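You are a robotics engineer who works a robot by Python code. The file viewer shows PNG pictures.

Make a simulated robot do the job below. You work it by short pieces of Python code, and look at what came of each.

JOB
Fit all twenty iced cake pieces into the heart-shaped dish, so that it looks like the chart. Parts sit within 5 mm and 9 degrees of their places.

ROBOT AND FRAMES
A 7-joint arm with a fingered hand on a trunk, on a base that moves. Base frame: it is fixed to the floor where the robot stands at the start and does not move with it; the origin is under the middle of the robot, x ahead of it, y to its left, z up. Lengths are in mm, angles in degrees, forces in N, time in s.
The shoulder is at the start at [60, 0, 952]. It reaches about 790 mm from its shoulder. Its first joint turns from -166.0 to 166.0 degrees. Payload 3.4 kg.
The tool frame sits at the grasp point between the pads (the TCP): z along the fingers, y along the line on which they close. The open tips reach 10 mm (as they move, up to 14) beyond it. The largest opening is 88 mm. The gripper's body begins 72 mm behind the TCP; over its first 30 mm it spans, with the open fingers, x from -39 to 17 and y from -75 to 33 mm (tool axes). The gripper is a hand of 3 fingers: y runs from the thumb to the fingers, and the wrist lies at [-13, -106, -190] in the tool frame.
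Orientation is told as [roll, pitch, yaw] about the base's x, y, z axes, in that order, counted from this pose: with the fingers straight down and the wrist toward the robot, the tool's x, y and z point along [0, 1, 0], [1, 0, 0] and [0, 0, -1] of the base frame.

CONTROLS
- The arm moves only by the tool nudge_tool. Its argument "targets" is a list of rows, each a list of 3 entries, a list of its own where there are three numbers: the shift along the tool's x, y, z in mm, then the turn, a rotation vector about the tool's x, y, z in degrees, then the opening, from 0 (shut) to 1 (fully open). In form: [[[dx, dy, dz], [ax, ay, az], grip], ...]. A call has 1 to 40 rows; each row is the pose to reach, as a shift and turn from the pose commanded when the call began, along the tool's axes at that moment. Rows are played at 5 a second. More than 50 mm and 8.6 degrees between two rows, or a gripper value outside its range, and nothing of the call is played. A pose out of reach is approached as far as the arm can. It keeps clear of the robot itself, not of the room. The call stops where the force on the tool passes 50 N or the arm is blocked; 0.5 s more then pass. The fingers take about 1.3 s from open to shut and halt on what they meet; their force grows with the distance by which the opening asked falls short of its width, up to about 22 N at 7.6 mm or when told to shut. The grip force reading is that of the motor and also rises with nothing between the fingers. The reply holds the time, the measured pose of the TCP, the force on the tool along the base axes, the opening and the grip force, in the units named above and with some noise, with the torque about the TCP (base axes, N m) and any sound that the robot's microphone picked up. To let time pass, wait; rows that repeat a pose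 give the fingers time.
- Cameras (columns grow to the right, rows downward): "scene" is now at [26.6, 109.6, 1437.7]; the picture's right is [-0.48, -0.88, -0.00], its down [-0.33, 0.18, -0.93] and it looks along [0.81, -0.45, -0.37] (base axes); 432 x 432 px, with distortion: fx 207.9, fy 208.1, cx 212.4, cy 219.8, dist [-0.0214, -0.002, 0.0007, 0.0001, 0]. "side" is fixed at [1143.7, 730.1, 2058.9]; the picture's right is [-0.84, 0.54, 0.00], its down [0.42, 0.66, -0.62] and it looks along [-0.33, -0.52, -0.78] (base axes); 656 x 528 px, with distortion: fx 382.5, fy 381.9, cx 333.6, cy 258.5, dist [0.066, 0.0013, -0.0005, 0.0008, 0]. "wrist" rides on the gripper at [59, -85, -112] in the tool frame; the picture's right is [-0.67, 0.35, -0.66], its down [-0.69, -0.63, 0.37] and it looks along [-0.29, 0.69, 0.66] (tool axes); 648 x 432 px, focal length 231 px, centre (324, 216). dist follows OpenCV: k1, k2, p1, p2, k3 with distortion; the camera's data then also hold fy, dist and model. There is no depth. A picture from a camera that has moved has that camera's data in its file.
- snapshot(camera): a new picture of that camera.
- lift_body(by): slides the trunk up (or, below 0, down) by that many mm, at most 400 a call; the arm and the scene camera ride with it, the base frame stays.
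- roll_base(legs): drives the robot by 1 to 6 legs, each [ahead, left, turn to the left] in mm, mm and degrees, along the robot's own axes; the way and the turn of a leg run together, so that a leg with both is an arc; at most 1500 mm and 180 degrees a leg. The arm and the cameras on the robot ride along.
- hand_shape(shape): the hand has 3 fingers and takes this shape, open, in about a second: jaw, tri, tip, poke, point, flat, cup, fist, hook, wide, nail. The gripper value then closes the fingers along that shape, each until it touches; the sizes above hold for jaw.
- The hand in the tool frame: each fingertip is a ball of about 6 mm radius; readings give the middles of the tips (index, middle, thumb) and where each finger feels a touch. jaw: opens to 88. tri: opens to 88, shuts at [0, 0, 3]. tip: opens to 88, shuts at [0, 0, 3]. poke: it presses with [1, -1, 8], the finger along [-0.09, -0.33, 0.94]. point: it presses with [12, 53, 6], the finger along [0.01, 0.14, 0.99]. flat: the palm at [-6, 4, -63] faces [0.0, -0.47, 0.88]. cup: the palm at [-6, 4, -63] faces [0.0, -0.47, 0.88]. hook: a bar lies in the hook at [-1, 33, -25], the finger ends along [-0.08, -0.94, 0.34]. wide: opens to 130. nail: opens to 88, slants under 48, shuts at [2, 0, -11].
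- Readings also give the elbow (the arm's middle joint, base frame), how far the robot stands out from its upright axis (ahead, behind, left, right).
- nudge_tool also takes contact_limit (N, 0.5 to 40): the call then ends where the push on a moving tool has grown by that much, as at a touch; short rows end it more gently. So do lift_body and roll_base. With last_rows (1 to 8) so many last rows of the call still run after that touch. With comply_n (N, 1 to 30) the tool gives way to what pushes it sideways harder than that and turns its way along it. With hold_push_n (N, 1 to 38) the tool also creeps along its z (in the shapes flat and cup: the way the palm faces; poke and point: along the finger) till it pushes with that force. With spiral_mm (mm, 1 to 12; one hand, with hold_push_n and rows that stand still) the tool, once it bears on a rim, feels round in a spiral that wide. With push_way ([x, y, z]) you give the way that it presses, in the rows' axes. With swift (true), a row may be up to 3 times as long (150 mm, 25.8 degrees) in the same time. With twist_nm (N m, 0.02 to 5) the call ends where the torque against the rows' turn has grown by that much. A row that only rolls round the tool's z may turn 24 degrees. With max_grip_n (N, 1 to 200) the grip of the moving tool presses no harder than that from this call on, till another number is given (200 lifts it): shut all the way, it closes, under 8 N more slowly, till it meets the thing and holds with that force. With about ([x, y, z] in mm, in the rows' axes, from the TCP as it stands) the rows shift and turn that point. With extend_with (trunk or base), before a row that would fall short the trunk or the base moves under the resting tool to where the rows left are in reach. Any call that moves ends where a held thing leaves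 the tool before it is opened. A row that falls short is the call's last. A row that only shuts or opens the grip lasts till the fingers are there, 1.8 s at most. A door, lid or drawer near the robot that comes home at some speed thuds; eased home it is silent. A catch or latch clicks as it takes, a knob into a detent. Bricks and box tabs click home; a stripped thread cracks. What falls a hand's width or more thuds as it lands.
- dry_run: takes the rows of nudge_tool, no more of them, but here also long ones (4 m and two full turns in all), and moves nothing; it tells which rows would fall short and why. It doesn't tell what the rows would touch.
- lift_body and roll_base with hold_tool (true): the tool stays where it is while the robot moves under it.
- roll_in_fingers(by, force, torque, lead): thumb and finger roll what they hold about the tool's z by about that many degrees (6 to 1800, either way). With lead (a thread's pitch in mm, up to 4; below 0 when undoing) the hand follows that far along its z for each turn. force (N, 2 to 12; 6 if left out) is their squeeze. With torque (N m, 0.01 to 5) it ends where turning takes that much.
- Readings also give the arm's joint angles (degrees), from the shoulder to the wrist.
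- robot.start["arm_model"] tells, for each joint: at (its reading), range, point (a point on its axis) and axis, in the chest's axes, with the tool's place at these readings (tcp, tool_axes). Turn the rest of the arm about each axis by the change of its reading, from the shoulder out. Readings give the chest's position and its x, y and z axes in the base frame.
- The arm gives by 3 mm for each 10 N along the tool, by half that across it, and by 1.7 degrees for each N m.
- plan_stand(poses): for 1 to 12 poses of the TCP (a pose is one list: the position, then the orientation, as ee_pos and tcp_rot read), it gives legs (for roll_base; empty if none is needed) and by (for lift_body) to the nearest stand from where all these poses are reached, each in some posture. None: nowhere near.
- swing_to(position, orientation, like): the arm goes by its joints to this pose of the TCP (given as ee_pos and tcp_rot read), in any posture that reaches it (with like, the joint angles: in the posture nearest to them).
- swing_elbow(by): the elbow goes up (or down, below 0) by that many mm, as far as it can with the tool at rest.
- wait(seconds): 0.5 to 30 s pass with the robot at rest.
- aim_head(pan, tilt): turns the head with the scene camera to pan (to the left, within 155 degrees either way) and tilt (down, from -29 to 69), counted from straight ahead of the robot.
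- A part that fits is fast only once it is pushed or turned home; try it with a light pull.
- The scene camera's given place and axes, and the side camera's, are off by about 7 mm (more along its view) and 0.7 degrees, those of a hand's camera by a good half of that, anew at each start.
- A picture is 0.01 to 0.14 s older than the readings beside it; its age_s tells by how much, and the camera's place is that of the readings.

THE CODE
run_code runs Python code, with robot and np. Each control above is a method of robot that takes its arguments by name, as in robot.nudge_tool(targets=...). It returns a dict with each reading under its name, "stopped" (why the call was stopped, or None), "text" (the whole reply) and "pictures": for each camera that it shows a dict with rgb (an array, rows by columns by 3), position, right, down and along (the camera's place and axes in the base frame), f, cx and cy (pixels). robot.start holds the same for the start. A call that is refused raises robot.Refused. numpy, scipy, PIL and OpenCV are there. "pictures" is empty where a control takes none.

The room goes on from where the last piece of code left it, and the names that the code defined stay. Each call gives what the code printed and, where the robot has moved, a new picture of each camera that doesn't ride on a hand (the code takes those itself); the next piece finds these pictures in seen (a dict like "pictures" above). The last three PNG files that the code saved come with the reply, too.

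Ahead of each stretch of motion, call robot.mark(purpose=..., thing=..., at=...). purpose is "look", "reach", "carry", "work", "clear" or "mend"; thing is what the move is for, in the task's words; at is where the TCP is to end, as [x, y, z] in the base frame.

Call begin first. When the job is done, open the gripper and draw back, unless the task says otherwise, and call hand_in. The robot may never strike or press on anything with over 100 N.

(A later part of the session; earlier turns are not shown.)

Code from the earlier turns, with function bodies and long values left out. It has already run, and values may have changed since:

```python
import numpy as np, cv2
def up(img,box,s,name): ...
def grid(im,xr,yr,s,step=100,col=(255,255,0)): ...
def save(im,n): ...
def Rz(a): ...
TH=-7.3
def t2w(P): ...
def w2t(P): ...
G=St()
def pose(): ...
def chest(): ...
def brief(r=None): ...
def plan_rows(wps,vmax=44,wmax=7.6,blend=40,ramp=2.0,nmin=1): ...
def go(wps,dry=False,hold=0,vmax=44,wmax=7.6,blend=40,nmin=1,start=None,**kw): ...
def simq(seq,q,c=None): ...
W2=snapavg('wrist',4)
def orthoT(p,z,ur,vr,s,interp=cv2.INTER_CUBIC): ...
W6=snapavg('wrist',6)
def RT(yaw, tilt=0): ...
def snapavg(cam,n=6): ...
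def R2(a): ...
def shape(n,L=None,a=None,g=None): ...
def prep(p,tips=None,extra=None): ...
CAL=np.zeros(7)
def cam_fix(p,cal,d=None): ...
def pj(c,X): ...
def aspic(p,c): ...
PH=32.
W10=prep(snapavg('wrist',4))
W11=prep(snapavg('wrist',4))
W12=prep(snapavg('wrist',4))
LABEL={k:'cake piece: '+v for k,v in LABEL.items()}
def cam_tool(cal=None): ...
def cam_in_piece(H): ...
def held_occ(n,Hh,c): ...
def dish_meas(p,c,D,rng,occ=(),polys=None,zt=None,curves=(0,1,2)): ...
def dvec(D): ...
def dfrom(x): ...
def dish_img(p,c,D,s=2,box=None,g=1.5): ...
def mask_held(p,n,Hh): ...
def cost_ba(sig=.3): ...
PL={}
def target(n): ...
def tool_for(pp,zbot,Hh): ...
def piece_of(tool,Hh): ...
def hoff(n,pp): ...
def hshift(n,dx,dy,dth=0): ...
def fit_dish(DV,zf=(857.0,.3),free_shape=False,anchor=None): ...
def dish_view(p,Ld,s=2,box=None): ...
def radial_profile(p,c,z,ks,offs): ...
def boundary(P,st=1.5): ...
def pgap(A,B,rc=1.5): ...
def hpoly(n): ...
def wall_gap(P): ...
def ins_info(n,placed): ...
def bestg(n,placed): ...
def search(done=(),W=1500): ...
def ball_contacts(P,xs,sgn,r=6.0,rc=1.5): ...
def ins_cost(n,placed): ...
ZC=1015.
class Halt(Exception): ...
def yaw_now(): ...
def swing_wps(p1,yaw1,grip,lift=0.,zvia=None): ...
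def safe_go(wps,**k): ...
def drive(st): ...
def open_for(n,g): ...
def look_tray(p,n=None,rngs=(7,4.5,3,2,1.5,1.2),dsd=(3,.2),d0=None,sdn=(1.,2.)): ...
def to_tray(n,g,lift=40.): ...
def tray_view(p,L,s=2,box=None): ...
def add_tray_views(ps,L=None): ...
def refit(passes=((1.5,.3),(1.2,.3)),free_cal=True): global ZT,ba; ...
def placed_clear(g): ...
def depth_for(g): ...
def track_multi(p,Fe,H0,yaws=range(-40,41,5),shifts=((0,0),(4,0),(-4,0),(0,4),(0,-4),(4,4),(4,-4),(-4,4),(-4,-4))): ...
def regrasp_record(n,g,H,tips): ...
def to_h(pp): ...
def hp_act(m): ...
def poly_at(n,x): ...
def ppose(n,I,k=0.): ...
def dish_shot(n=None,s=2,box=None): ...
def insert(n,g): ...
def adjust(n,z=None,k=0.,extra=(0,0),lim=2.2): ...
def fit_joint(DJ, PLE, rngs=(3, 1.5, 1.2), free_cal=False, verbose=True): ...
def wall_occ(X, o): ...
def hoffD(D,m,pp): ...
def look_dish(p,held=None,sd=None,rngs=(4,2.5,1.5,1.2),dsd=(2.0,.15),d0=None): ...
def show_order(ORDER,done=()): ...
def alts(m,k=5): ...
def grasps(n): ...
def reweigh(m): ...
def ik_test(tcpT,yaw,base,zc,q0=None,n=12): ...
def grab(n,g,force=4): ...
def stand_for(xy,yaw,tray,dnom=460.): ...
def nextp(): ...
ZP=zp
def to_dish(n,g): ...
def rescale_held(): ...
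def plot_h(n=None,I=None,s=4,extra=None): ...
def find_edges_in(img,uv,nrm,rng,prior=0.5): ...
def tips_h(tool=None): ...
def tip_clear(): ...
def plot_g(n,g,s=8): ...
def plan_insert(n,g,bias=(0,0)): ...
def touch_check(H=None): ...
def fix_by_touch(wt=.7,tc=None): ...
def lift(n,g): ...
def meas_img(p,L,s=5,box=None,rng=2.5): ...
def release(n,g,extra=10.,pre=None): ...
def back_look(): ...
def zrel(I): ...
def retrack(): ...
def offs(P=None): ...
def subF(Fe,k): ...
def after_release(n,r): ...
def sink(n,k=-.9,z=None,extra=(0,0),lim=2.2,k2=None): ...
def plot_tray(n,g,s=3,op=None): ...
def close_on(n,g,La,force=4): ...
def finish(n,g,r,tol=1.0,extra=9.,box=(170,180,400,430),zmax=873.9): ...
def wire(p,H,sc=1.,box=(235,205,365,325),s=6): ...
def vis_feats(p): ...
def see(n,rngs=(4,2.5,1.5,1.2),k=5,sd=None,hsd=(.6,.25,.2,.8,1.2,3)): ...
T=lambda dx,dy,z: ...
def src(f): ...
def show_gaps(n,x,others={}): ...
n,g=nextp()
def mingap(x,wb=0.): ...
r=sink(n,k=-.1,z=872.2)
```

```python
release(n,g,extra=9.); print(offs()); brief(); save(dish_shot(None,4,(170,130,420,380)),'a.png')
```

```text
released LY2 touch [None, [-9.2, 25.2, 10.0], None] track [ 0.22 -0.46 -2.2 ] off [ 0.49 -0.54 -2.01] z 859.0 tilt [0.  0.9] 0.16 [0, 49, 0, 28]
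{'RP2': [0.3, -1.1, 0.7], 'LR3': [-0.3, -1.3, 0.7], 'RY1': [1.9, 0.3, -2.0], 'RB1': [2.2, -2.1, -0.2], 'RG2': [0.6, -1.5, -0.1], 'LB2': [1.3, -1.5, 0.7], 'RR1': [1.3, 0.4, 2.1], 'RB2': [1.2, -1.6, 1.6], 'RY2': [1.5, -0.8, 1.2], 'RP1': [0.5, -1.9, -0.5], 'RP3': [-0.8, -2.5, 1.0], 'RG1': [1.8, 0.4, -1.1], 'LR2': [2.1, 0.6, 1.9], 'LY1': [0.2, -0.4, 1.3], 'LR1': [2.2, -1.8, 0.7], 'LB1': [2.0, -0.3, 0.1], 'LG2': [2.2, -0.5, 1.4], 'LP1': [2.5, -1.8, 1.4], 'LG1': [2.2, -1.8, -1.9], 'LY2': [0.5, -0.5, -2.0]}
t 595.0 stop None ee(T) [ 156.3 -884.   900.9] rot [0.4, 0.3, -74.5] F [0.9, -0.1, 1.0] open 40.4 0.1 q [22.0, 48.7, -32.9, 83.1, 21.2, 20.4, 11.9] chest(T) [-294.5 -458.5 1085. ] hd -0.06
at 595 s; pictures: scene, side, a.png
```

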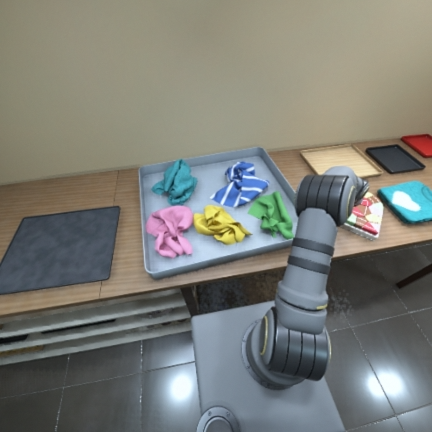

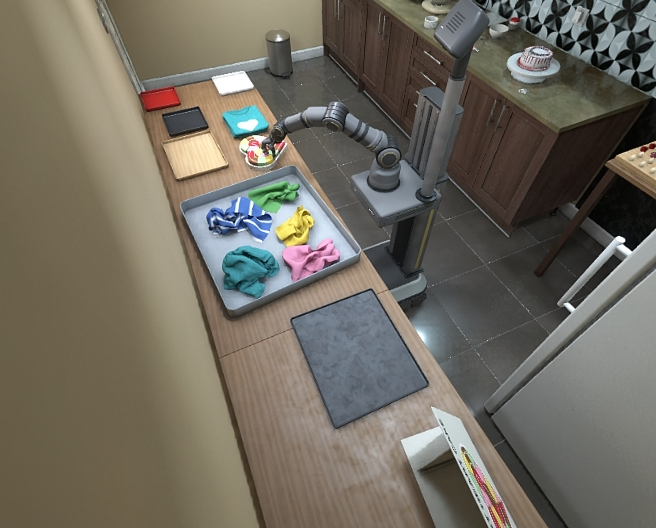

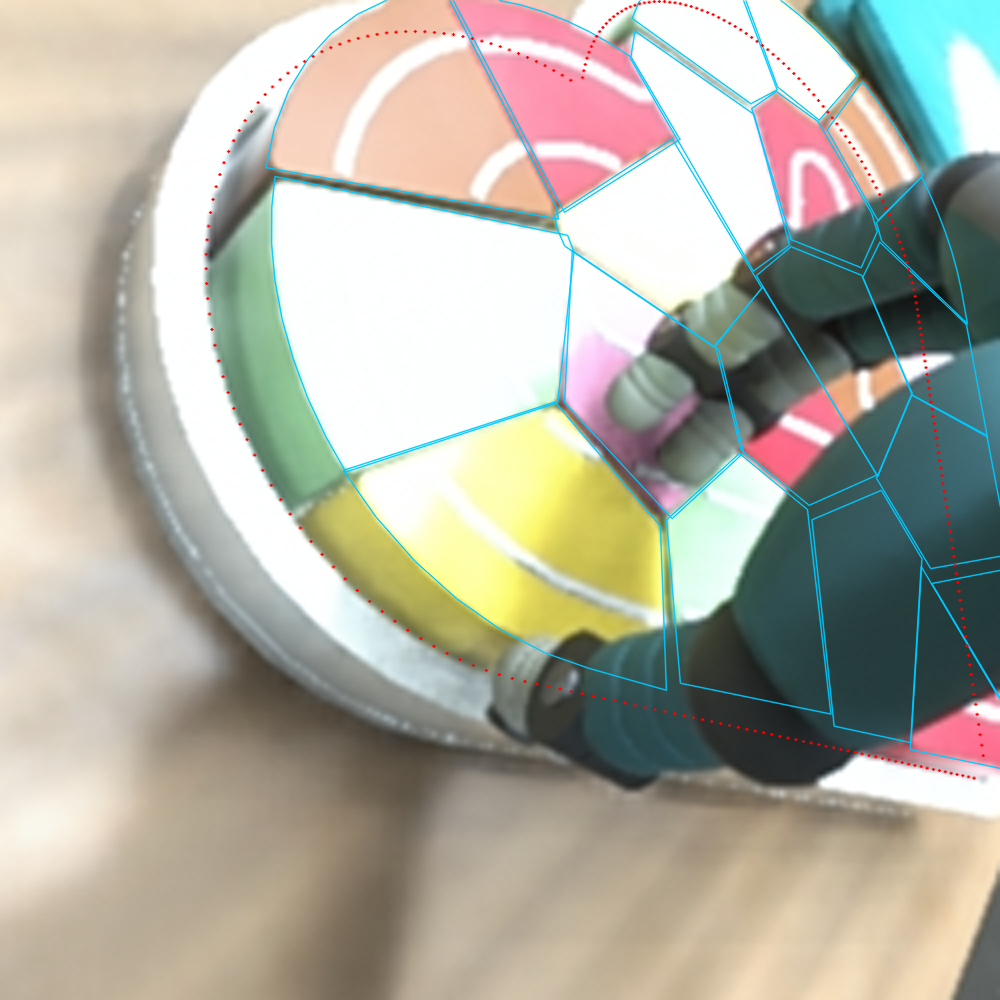

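```python
import linecache
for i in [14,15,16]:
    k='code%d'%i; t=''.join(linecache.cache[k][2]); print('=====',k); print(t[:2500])
up(W11['rgb'],(0,0,648,432),2,'a.png'); up(W6['rgb'],(0,0,648,432),2,'b.png'); up(W2['rgb'],(0,0,648,432),2,'c.png')
print(W11['rd']['joint angles'],W11['rd']['fingertips'],W11['rd'].get('touch'),W11['rd']['opening'],w2t(W11['rd']['ee_pos']),w2t(W11['rd']['chest position']))
print(W10['rd']['joint angles'],W10['rd']['fingertips'],W10['rd'].get('touch'),W10['rd']['opening'],w2t(W10['rd']['ee_pos']),W10['rd']['wrist_force'])
print(W12['rd']['joint angles'],W12['rd']['fingertips'],W12['rd'].get('touch'),W12['rd']['opening'],w2t(W12['rd']['ee_pos']))
print(G.last['text'])
```

```text
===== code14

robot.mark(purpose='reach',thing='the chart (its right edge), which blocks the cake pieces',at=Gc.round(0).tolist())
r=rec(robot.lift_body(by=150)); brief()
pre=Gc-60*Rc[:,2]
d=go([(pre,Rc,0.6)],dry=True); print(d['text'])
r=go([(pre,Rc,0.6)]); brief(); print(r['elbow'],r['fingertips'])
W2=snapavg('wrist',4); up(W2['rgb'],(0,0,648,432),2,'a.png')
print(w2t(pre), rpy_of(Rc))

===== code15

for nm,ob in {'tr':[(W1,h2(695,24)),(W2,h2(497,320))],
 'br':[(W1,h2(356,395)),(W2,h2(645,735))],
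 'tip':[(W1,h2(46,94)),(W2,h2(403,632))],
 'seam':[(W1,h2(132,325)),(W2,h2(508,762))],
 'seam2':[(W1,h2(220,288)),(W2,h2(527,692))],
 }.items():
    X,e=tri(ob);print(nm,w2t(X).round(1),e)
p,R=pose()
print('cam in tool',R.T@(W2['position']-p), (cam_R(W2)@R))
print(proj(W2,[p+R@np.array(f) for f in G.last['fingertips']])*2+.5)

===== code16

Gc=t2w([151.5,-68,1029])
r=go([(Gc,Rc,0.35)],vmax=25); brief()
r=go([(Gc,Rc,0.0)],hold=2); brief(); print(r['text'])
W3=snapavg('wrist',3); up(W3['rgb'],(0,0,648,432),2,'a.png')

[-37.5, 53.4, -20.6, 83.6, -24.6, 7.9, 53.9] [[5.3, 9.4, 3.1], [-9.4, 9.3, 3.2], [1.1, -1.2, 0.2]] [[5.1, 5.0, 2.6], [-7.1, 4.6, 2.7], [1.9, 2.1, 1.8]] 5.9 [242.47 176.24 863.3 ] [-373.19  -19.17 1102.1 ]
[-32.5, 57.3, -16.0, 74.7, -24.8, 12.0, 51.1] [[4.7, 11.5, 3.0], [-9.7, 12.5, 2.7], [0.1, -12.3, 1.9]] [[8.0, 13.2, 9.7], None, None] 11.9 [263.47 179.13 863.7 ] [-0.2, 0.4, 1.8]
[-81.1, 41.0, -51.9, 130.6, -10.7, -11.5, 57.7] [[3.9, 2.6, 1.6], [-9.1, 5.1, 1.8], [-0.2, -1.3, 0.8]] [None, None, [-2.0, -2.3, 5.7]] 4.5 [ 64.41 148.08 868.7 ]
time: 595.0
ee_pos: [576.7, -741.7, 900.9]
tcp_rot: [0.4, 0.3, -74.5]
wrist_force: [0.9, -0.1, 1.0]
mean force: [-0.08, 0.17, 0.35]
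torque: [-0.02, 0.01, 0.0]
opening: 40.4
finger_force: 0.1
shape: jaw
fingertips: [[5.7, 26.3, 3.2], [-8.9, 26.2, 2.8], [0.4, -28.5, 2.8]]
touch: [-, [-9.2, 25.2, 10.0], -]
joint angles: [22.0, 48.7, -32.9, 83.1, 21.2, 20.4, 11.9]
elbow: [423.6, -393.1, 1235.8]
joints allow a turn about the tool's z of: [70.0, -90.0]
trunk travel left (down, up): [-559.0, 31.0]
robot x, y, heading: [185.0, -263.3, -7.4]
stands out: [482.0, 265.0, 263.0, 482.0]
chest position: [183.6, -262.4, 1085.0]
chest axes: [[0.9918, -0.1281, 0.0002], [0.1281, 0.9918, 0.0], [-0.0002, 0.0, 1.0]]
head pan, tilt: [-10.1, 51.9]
at 595 s; pictures: a.png, b.png, c.png
```

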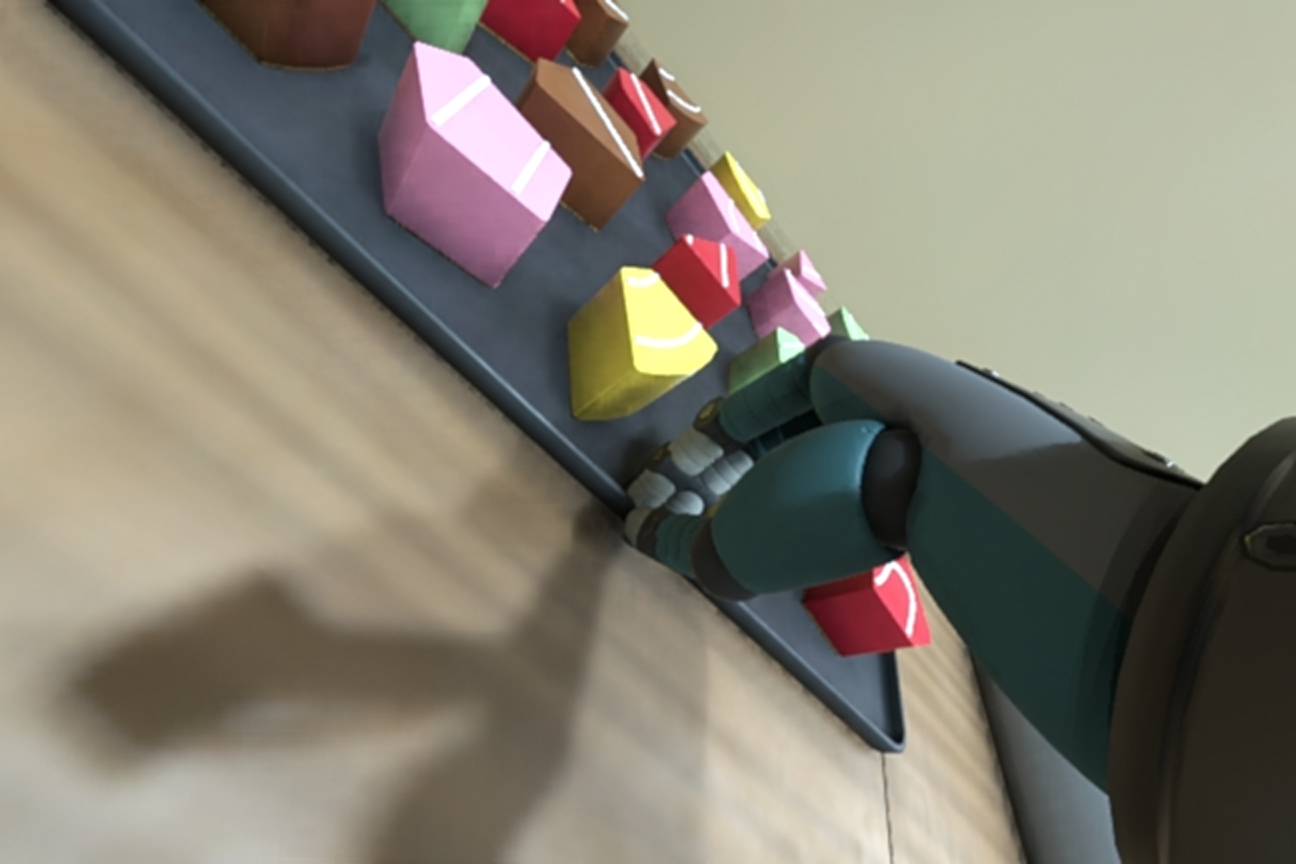

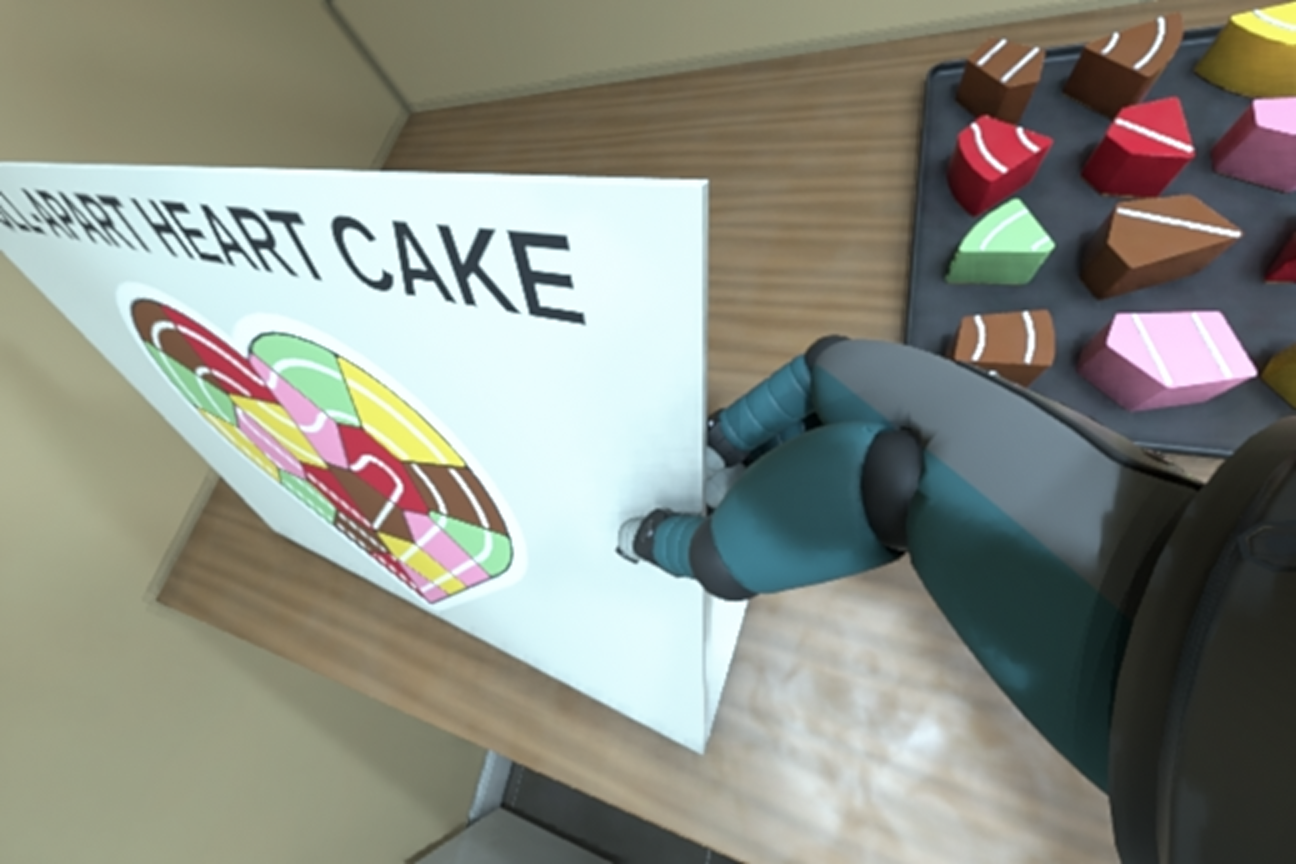

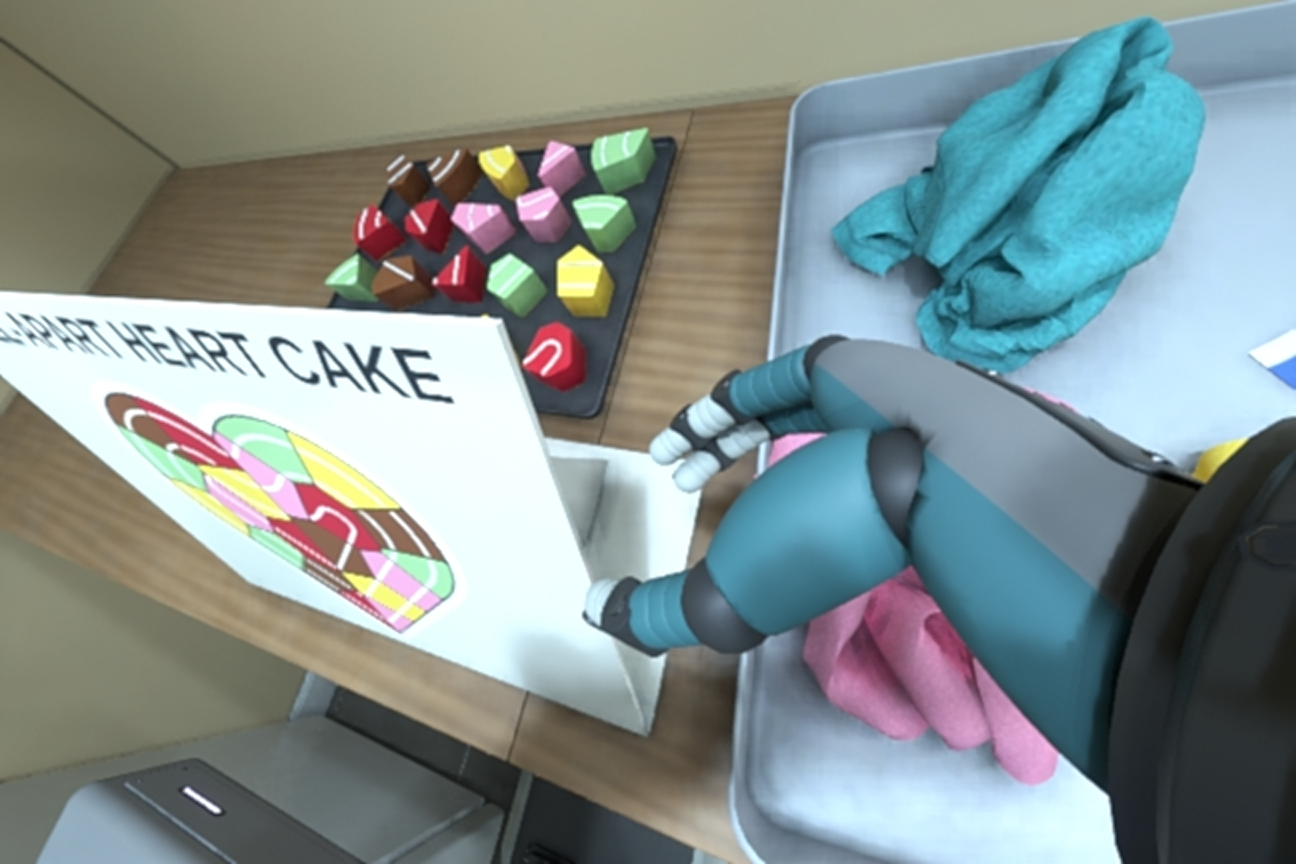

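```python
msk=G.p['mask']; tc,Rcam,fc=cam_tool()
def cam_at(p,R): return (p+R@tc, Rcam@R.T, fc)
def vis_frac(p,R):
    c=cam_at(p,R); out={}
    for m in PL:
        B=boundary(shape(m),3.)@R2(PL[m][2]).T+PL[m][:2]; uv=pj(c,np.c_[B,np.full(len(B),ZP+PH)]); ok=(uv[:,0]>4)&(uv[:,0]<643)&(uv[:,1]>4)&(uv[:,1]<427)
        ui=np.clip(np.round(uv).astype(int),0,[647,431]); out[m]=(ok&~msk[ui[:,1],ui[:,0]]).mean()
    return out
res=[]
for z in (1000,1015,1040):
  for du in (-60,-30,0,30):
    for dv in (-40,-20,0,20,40):
      for yaw in (-67,-55,-40):
        v=vis_frac(t2w([156+du,-884+dv,z]),RT(yaw)); res.append((round(min(v.values()),2),round(np.mean(list(v.values())),2),z,du,dv,yaw))
res.sort(reverse=True)
for z in (1000,1015,1040): print([r for r in res if r[2]==z][:5]); print([r for r in res if r[2]==z and r[3:5]==(0,0)])
# stand for the tray push
cp,C=chest()
for su,sv in ((-375,-20),(-340,0),(-320,30),(-300,30),(-330,35)):
    c=(np.r_[t2w([su,sv,0])[:2],cp[2]],Rz(TH))
    q=np.array([-30,40,-15,100,0,10,20.]); out=[]
    seq=plan_rows([(t2w([62,148,1015]),RT(0,5),.2),(t2w([62,148,864]),RT(0,5),.2),(t2w([263.5,180,864]),RT(0,5),.2)],blend=1)
    S=simq([seq[0]]*10+seq,q,c); print(su,sv,[(S[i][0].round(0).tolist(),round(S[i][1],1)) for i in (10,14,-1)])
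```

```text
[(np.float64(0.7), np.float64(0.97), 1000, -60, 0, -67), (np.float64(0.67), np.float64(0.97), 1000, -60, -40, -67), (np.float64(0.67), np.float64(0.96), 1000, -60, -20, -67), (np.float64(0.56), np.float64(0.95), 1000, -60, 20, -67), (np.float64(0.55), np.float64(0.93), 1000, -60, -40, -55)]
[(np.float64(0.0), np.float64(0.73), 1000, 0, 0, -67), (np.float64(0.0), np.float64(0.68), 1000, 0, 0, -55), (np.float64(0.0), np.float64(0.64), 1000, 0, 0, -40)]
[(np.float64(0.76), np.float64(0.97), 1015, -60, 0, -67), (np.float64(0.71), np.float64(0.97), 1015, -60, -20, -67), (np.float64(0.68), np.float64(0.97), 1015, -60, -40, -67), (np.float64(0.66), np.float64(0.97), 1015, -60, 20, -67), (np.float64(0.58), np.float64(0.95), 1015, -60, -40, -55)]
[(np.float64(0.0), np.float64(0.77), 1015, 0, 0, -67), (np.float64(0.0), np.float64(0.72), 1015, 0, 0, -55), (np.float64(0.0), np.float64(0.69), 1015, 0, 0, -40)]
[(np.float64(0.81), np.float64(0.99), 1040, -60, -40, -67), (np.float64(0.8), np.float64(0.98), 1040, -60, 0, -67), (np.float64(0.79), np.float64(0.99), 1040, -60, -40, -55), (np.float64(0.79), np.float64(0.98), 1040, -60, 20, -67), (np.float64(0.75), np.float64(0.98), 1040, -60, -20, -67)]
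[(np.float64(0.17), np.float64(0.79), 1040, 0, 0, -40), (np.float64(0.14), np.float64(0.8), 1040, 0, 0, -55), (np.float64(0.09), np.float64(0.83), 1040, 0, 0, -67)]
-375 -20 [([-124.0, 12.0, -96.0, 128.0, -28.0, 18.0, 55.0], np.float64(0.0)), ([-83.0, 40.0, -55.0, 130.0, -20.0, -9.0, 66.0], np.float64(0.0)), ([-30.0, 54.0, -12.0, 75.0, -32.0, 15.0, 55.0], np.float64(0.0))]
-340 0 [([-150.0, 19.0, -123.0, 137.0, -15.0, 16.0, 44.0], np.float64(0.0)), ([-92.0, 38.0, -61.0, 139.0, -16.0, -13.0, 63.0], np.float64(0.0)), ([-37.0, 48.0, -20.0, 90.0, -33.0, 7.0, 59.0], np.float64(0.0))]
-320 30 [([-161.0, 24.0, -138.0, 144.0, -6.0, 15.0, 31.0], np.float64(0.0)), ([-82.0, 27.0, -54.0, 144.0, 11.0, -14.0, 27.0], np.float64(8.2)), ([-40.0, 44.0, -26.0, 99.0, -5.0, 1.0, 32.0], np.float64(0.0))]
-300 30 [([-161.0, 27.0, -136.0, 144.0, 1.0, 20.0, 27.0], np.float64(10.7)), ([-85.0, 26.0, -54.0, 144.0, 25.0, -11.0, 15.0], np.float64(21.3)), ([-43.0, 42.0, -28.0, 104.0, 6.0, -1.0, 22.0], np.float64(0.0))]
-330 35 [([-159.0, 22.0, -138.0, 143.0, -7.0, 15.0, 31.0], np.float64(0.0)), ([-81.0, 28.0, -55.0, 144.0, 3.0, -16.0, 34.0], np.float64(3.1)), ([-36.0, 45.0, -23.0, 96.0, -14.0, 2.0, 39.0], np.float64(0.0))]
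at 595 s; pictures: none, as the robot has not moved
```

```python
p,R=pose(); print(w2t(p).round(1),G.grip)
tg=t2w([96,-880,1015])
robot.mark(purpose='clear',thing=LABEL['LY2'],at=tg.round(0).tolist())
r=safe_go([(p+[0,0,45],R,G.grip),(tg,RT(-66),.4)],vmax=36,blend=30); brief()
G.dm=None; WF=prep(snapavg('wrist',10)); LF=look_dish(WF,sd={m:(1.,1.5) for m in PL},rngs=(5,3,2,1.5,1.2),dsd=(2.5,.15)); G.p,G.L=WF,LF
print(LF['d'],LF['med'],LF['nex'])
for m in PL: print(m,hoff(m,LF['pp'][m]).round(1),'was',hoff(m,PL[m]).round(1),LF['cnt'][m],None if LF['res'][m] is None else round(LF['res'][m],2))
save(dish_shot(None,2),'a.png'); up(WF['rgb'],(130,130,370,370),5,'b.png')
```

```text
[ 156.3 -884.   900.9] 0.4625
t 596.7 stop None ee(T) [  94.5 -880.2 1012.8] rot [0.1, -0.2, -73.8] F [-0.5, -0.3, 0.3] open 35.5 0.0 q [18.1, 29.0, -41.0, 92.9, 17.6, 28.8, 4.4] chest(T) [-294.7 -458.6 1085.1] hd -0.05
[ 0.14 -0.18  0.69 -0.04  0.03 -0.09] 0.17319673747178704 108
RP2 [ 0.8 -1.5  0.4] was [ 0.3 -1.1  0.7] 15 0.04
LR3 [ 0.8 -1.7  0.6] was [-0.3 -1.3  0.7] 25 0.17
RY1 [ 2.   0.7 -2. ] was [ 1.9  0.3 -2. ] 34 0.14
RB1 [ 2.3 -2.4 -0.3] was [ 2.2 -2.1 -0.2] 10 0.41
RG2 [ 1.  -1.3 -0.6] was [ 0.6 -1.5 -0.1] 35 0.12
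LB2 [ 1.1 -0.6 -0.4] was [ 1.3 -1.5  0.7] 49 0.18
RR1 [1.6 1.2 1. ] was [1.3 0.4 2.1] 39 0.24
RB2 [ 2.  -1.6  0.8] was [ 1.2 -1.6  1.6] 51 0.17
RY2 [ 1.9 -0.6  1.4] was [ 1.5 -0.8  1.2] 39 0.11
RP1 [ 0.9 -1.9 -0.9] was [ 0.5 -1.9 -0.5] 37 0.14
RP3 [ 0.2 -2.1  1. ] was [-0.8 -2.5  1. ] 43 0.18
RG1 [ 2.2  0.6 -1.4] was [ 1.8  0.4 -1.1] 40 0.12
LR2 [2.4 0.3 0.8] was [2.1 0.6 1.9] 47 0.4
LY1 [ 0.3 -0.6  0.4] was [ 0.2 -0.4  1.3] 29 0.05
LR1 [ 2.7 -1.4  0.7] was [ 2.2 -1.8  0.7] 51 0.15
LB1 [ 2.5 -0.1  0.3] was [ 2.  -0.3  0.1] 63 0.44
LG2 [ 2.5 -0.2  1.4] was [ 2.2 -0.5  1.4] 42 0.15
LP1 [ 2.8 -1.8  1.2] was [ 2.5 -1.8  1.4] 31 0.19
LG1 [ 2.5 -1.3 -2. ] was [ 2.2 -1.8 -1.9] 55 0.3
LY2 [ 1.1 -1.6 -1.8] was [ 0.5 -0.5 -2. ] 53 0.17
at 597 s; pictures: scene, side, a.png, b.png
```

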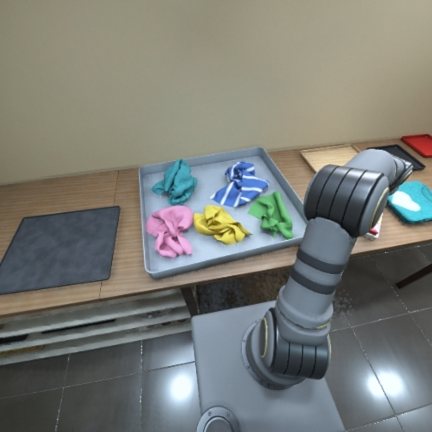

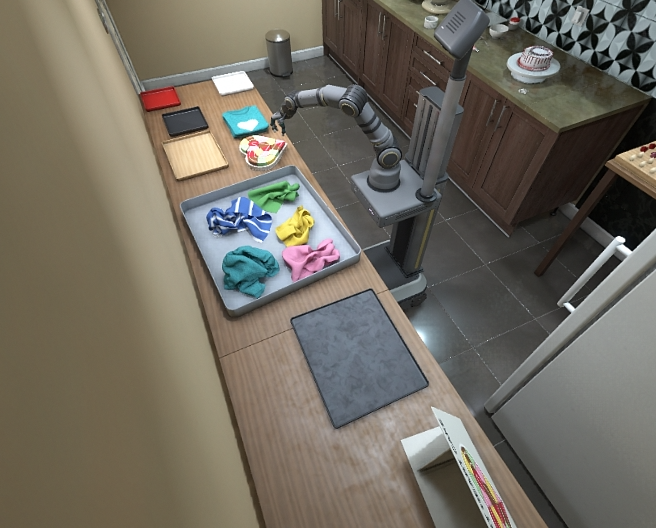

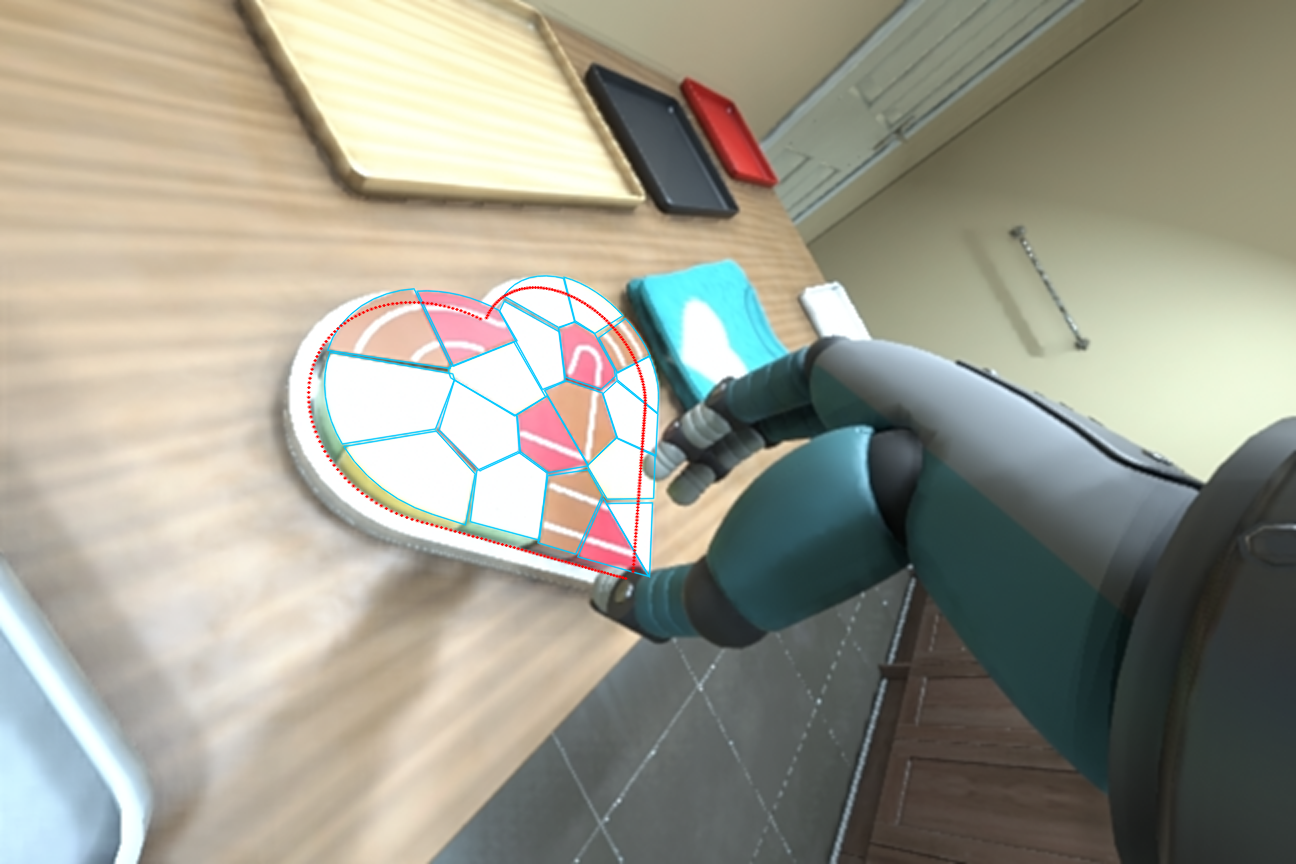

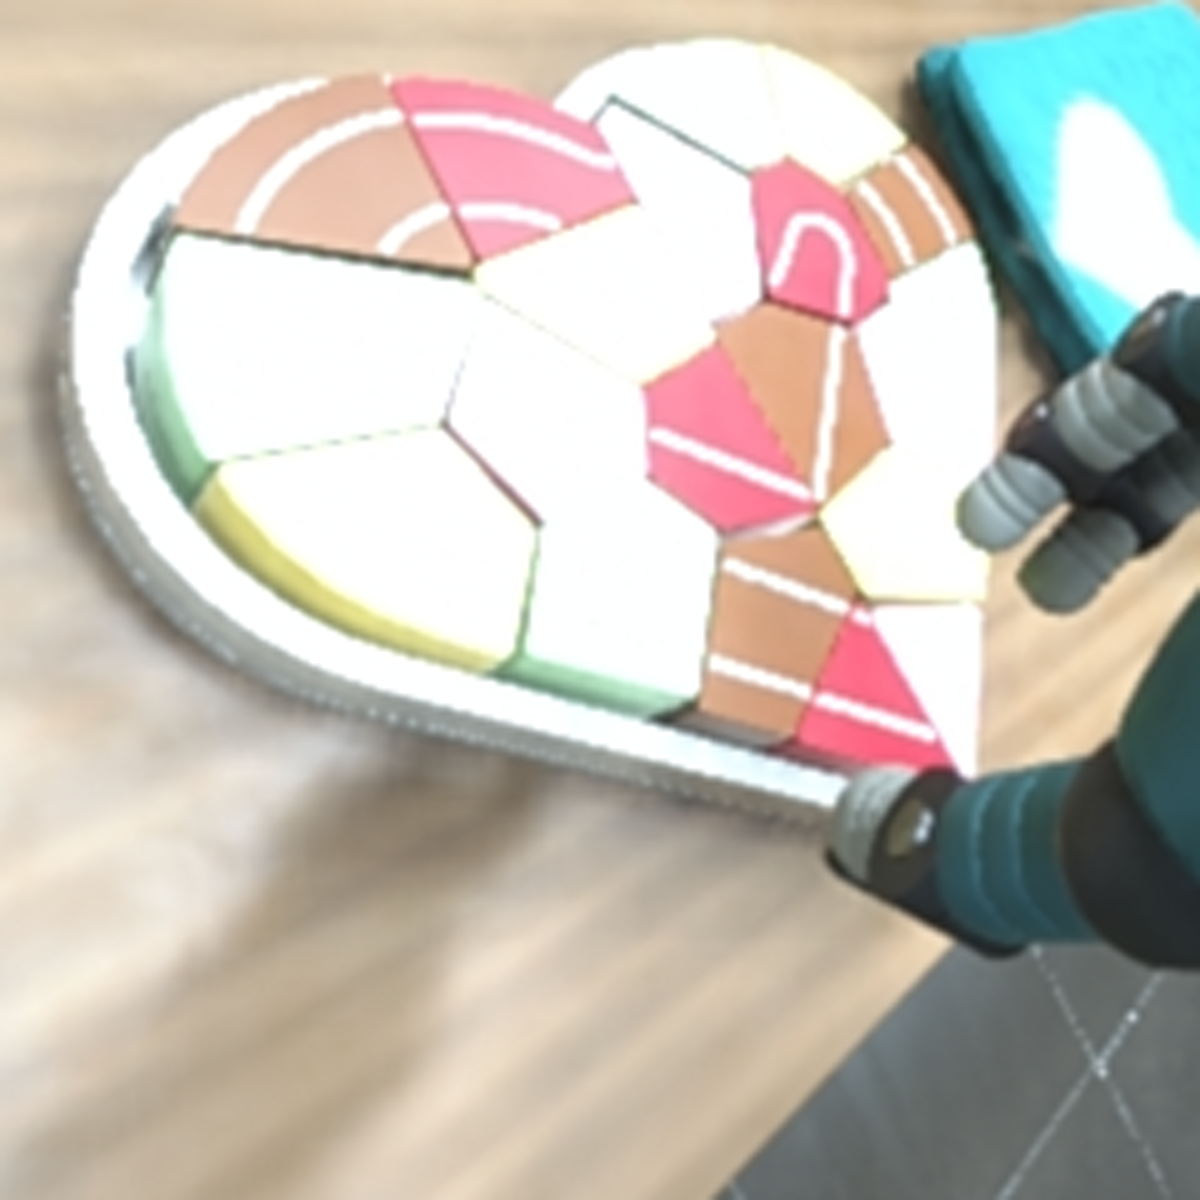

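```python
PL.update(LF['pp'])
cT=w2t(chest()[0]); Rp=RT(0,5)
for su,sv in ((-410,-50),(-400,-30),(-420,-30),(-390,-70)):
    sh=np.array([cT[0]-su,cT[1]-sv,0])
    W=lambda u,v,z:t2w(np.array([u,v,z])+sh)
    wps=[(W(62,148,ZC),Rp,.14),(W(62,148,864),Rp,.14),(W(263.5,180,864),Rp,.14)]
    seq=plan_rows([pose()+(G.grip,)]+wps,blend=1); S=simq(seq,G.last['joint angles'])
    print(su,sv,len(seq),go(wps,dry=True,blend=1)['text'][:200])
    for i in range(0,len(seq),3): print('   ',(w2t(seq[i][0])-sh).round(0),S[i][0].round(0),round(S[i][1],1))
    print('   ',(w2t(seq[-1][0])-sh).round(0),S[-1][0].round(0),round(S[-1][1],1))
```

```text
-410 -50 25 every row is in reach
fingertips at the last pose, as now bent (base frame): [[902.0, -115.0, 863.0], [900.0, -129.0, 863.0], [854.0, -114.0, 859.0]]
    [ -19. -461. 1013.] [ 16.  27. -41.  95.  17.  28.   4.] 0.0
    [  -4. -345. 1013.] [ -9.  10. -51. 116.  -1.  20.  15.] 0.0
    [  13. -218. 1014.] [-31.  -8. -51. 130. -46.  24.  55.] 0.0
    [  30.  -92. 1014.] [-37. -11. -35. 134. -54.  27.  69.] 0.0
    [  47.   35. 1015.] [-46.  -4. -26. 129. -52.  27.  73.] 0.0
    [  62.  148. 1001.] [-52.   9. -20. 118. -49.  25.  73.] 0.0
    [ 62. 148. 873.] [ -64.   33.  -34.  121. -108.    8.  146.] 0.0
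    [179. 167. 864.] [ -65.   64.  -56.   89. -107.  -19.  161.] 0.0
    [263. 180. 864.] [-55.  83. -70.  60. -98. -34. 169.] 20.6
    [263. 180. 864.] [-55.  83. -70.  60. -98. -34. 169.] 20.6
-400 -30 24 every row is in reach
fingertips at the last pose, as now bent (base frame): [[890.0, -134.0, 863.0], [888.0, -147.0, 863.0], [842.0, -133.0, 859.0]]
    [  -9. -441. 1013.] [ 16.  27. -41.  96.  17.  27.   4.] 0.0
    [   5. -322. 1013.] [ -9.   9. -51. 117.  -2.  20.  15.] 0.0
    [  21. -192. 1014.] [-28.  -9. -48. 131. -46.  23.  55.] 0.0
    [  36.  -62. 1014.] [-34. -12. -32. 135. -54.  26.  68.] 0.0
    [  52.   67. 1015.] [-43.  -4. -22. 129. -52.  26.  72.] 0.0
    [ 62. 148. 965.] [-49.  10. -19. 124. -63.  19.  88.] 0.0
    [ 91. 153. 864.] [ -50.   33.  -23.  118. -116.   11.  148.] 0.0
    [220. 173. 864.] [ -59.   67.  -56.   81. -108.  -22.  162.] 0.0
    [263. 180. 864.] [-57.  87. -78.  64. -90. -39. 169.] 0.8
-420 -30 24 every row is in reach
fingertips at the last pose, as now bent (base frame): [[910.0, -136.0, 863.0], [908.0, -150.0, 863.0], [862.0, -135.0, 859.0]]
    [ -29. -441. 1013.] [ 16.  27. -41.  96.  17.  28.   4.] 0.0
    [ -11. -322. 1013.] [ -9.  10. -50. 116.  -0.  20.  14.] 0.0
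    [   9. -193. 1014.] [-32.  -7. -51. 129. -44.  23.  53.] 0.0
    [  29.  -63. 1014.] [-38.  -9. -36. 132. -52.  25.  66.] 0.0
    [  49.   66. 1015.] [-47.  -1. -27. 126. -49.  25.  68.] 0.0
    [ 62. 148. 966.] [-53.  14. -26. 120. -54.  17.  79.] 0.0
    [ 91. 153. 864.] [-74.  50. -54. 114. -71. -11. 119.] 0.0
    [220. 173. 864.] [ -56.   71.  -58.   74. -109.  -25.  166.] 0.0
    [263. 180. 864.] [-52.  88. -78.  58. -90. -38. 169.] 7.2
-390 -70 25 every row is in reach
fingertips at the last pose, as now bent (base frame): [[885.0, -93.0, 863.0], [883.0, -106.0, 863.0], [837.0, -92.0, 860.0]]
    [   0. -481. 1013.] [ 16.  27. -41.  96.  17.  28.   4.] 0.0
    [  12. -362. 1013.] [-11.   9. -53. 117.  -3.  20.  17.] 0.0
    [  25. -233. 1014.] [-29. -11. -48. 132. -50.  25.  59.] 0.0
    [  37. -103. 1014.] [-35. -14. -31. 137. -57.  29.  73.] 0.0
    [  50.   26. 1015.] [-44.  -6. -21. 131. -55.  30.  78.] 0.0
    [  62.  148. 1007.] [-51.   7. -14. 119. -51.  29.  78.] 0.0
    [ 62. 148. 877.] [-61.  29. -25. 122. -95.  15. 133.] 0.0
    [178. 166. 864.] [-38.  45. -10.  92. -65.  16.  93.] 0.0
    [264. 180. 864.] [-23.  62.   7.  60. -54.  28.  66.] 0.0
    [264. 180. 864.] [-23.  62.   7.  60. -54.  28.  66.] 0.0
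at 597 s; pictures: scene, side
```

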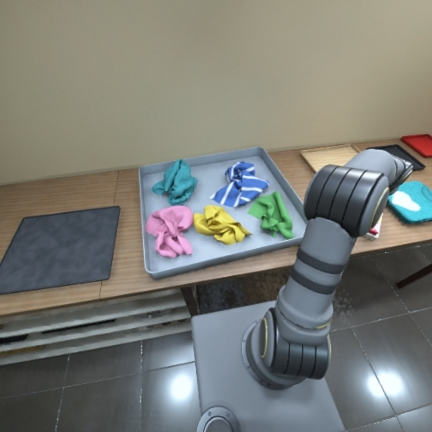

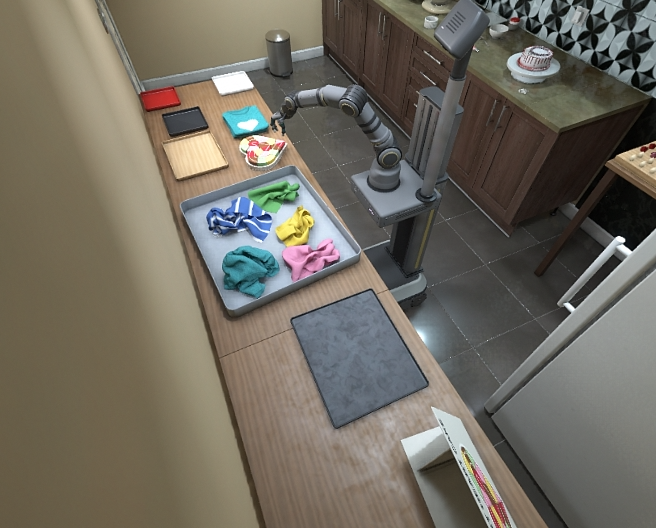

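```python
su,sv=-400.,10.; Rp=RT(0,2)
cT=w2t(chest()[0]); sh=np.array([cT[0]-su,cT[1]-sv,0]); W=lambda u,v,z:t2w(np.array([u,v,z])+sh)
sw=[(t2w([cT[0]+490,cT[1]-170,ZC]),RT(-32,1),.3),(W(62,148,ZC),Rp,.16)]
full=sw+[(W(62,148,864),Rp,.14),(W(263.5,180,864),Rp,.14)]
t=go(full,dry=True,blend=[0,120,1,1,0])['text']; print(t[:100])
seq=plan_rows([pose()+(G.grip,)]+full,blend=[0,120,1,1,0]); S=simq(seq,G.last['joint angles'])
for i in list(range(0,len(seq),3))+[-1]: print('   ',(w2t(seq[i][0])-sh).round(0),S[i][0].round(0),round(S[i][1],1))
if t.startswith('every row'):
    robot.mark(purpose='reach',thing='the near rim of the empty tray, to put it back',at=t2w([62,148,864]).round(0).tolist())
    safe_go(sw,blend=120); brief()
    SD=snapavg('scene',12)
    drive((su,sv)); brief()
    safe_go([(t2w([62,148,900]),Rp,.16)],vmax=40); brief()
    WT=prep(snapavg('wrist',6)); up(WT['rgb'],(0,0,648,432),2,'a.png')
    ur=(0,420);vr=(-80,440); save(grid(orthoT(aspic(WT,cam_fix(WT,CAL)),861.5,ur,vr,2),ur,vr,2,20),'b.png')
    ur=(0,300);vr=(-1130,-820); save(grid(orthoT(SD,ZP+PH,ur,vr,3),ur,vr,3,100),'c.png')
```

```text
every row is in reach
fingertips at the last pose, as now bent (base frame): [[885.0, -173.0, 862.0]
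    [  -7. -402. 1013.] [ 17.  28. -41.  95.  17.  28.   4.] 0.0
    [  36. -294. 1014.] [ -0.  16. -42. 108.   8.  23.   6.] 0.0
    [  74. -173. 1015.] [-19.   8. -43. 116.  -5.  20.  16.] 0.0
    [  80.  -47. 1015.] [-36.   0. -41. 124. -26.  21.  36.] 0.0
    [  68.   80. 1015.] [-45.  -2. -31. 126. -37.  23.  51.] 0.0
    [ 62. 148. 956.] [-52.   9. -29. 127. -50.  14.  70.] 0.0
    [ 96. 153. 864.] [-69.  43. -52. 119. -67. -12. 106.] 0.0
    [222. 173. 864.] [ -53.   63.  -51.   83. -110.  -23.  156.] 0.0
    [263. 180. 864.] [ -47.   72.  -55.   66. -114.  -30.  166.] 0.0
t 601.3 stop None ee(T) [ 166.3 -320.9 1016.4] rot [0.0, -1.6, -6.9] F [0.6, 0.3, -0.3] open 16.5 0.1 q [-41.4, 0.3, -18.1, 123.2, -35.6, 24.4, 51.7] chest(T) [-293.8 -458.6 1085.1] hd -0.05
t 604.4 stop None ee(T) [  59.1  148.9 1016.8] rot [0.0, -1.6, -6.8] F [-0.4, -0.1, 0.1] open 16.5 0.1 q [-41.4, 0.4, -18.1, 123.1, -35.6, 24.3, 51.7] chest(T) [-399.5    7.9 1085.7] hd 0.07
t 606.6 stop None ee(T) [ 62.7 145.9 899.8] rot [0.1, -2.0, -7.4] F [0.0, -0.5, -0.3] open 16.5 0.1 q [-73.4, 28.3, -53.5, 128.0, -72.3, -3.9, 104.1] chest(T) [-399.4    7.8 1086. ] hd 0.08
at 607 s; pictures: scene, side, a.png, b.png, c.png
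```

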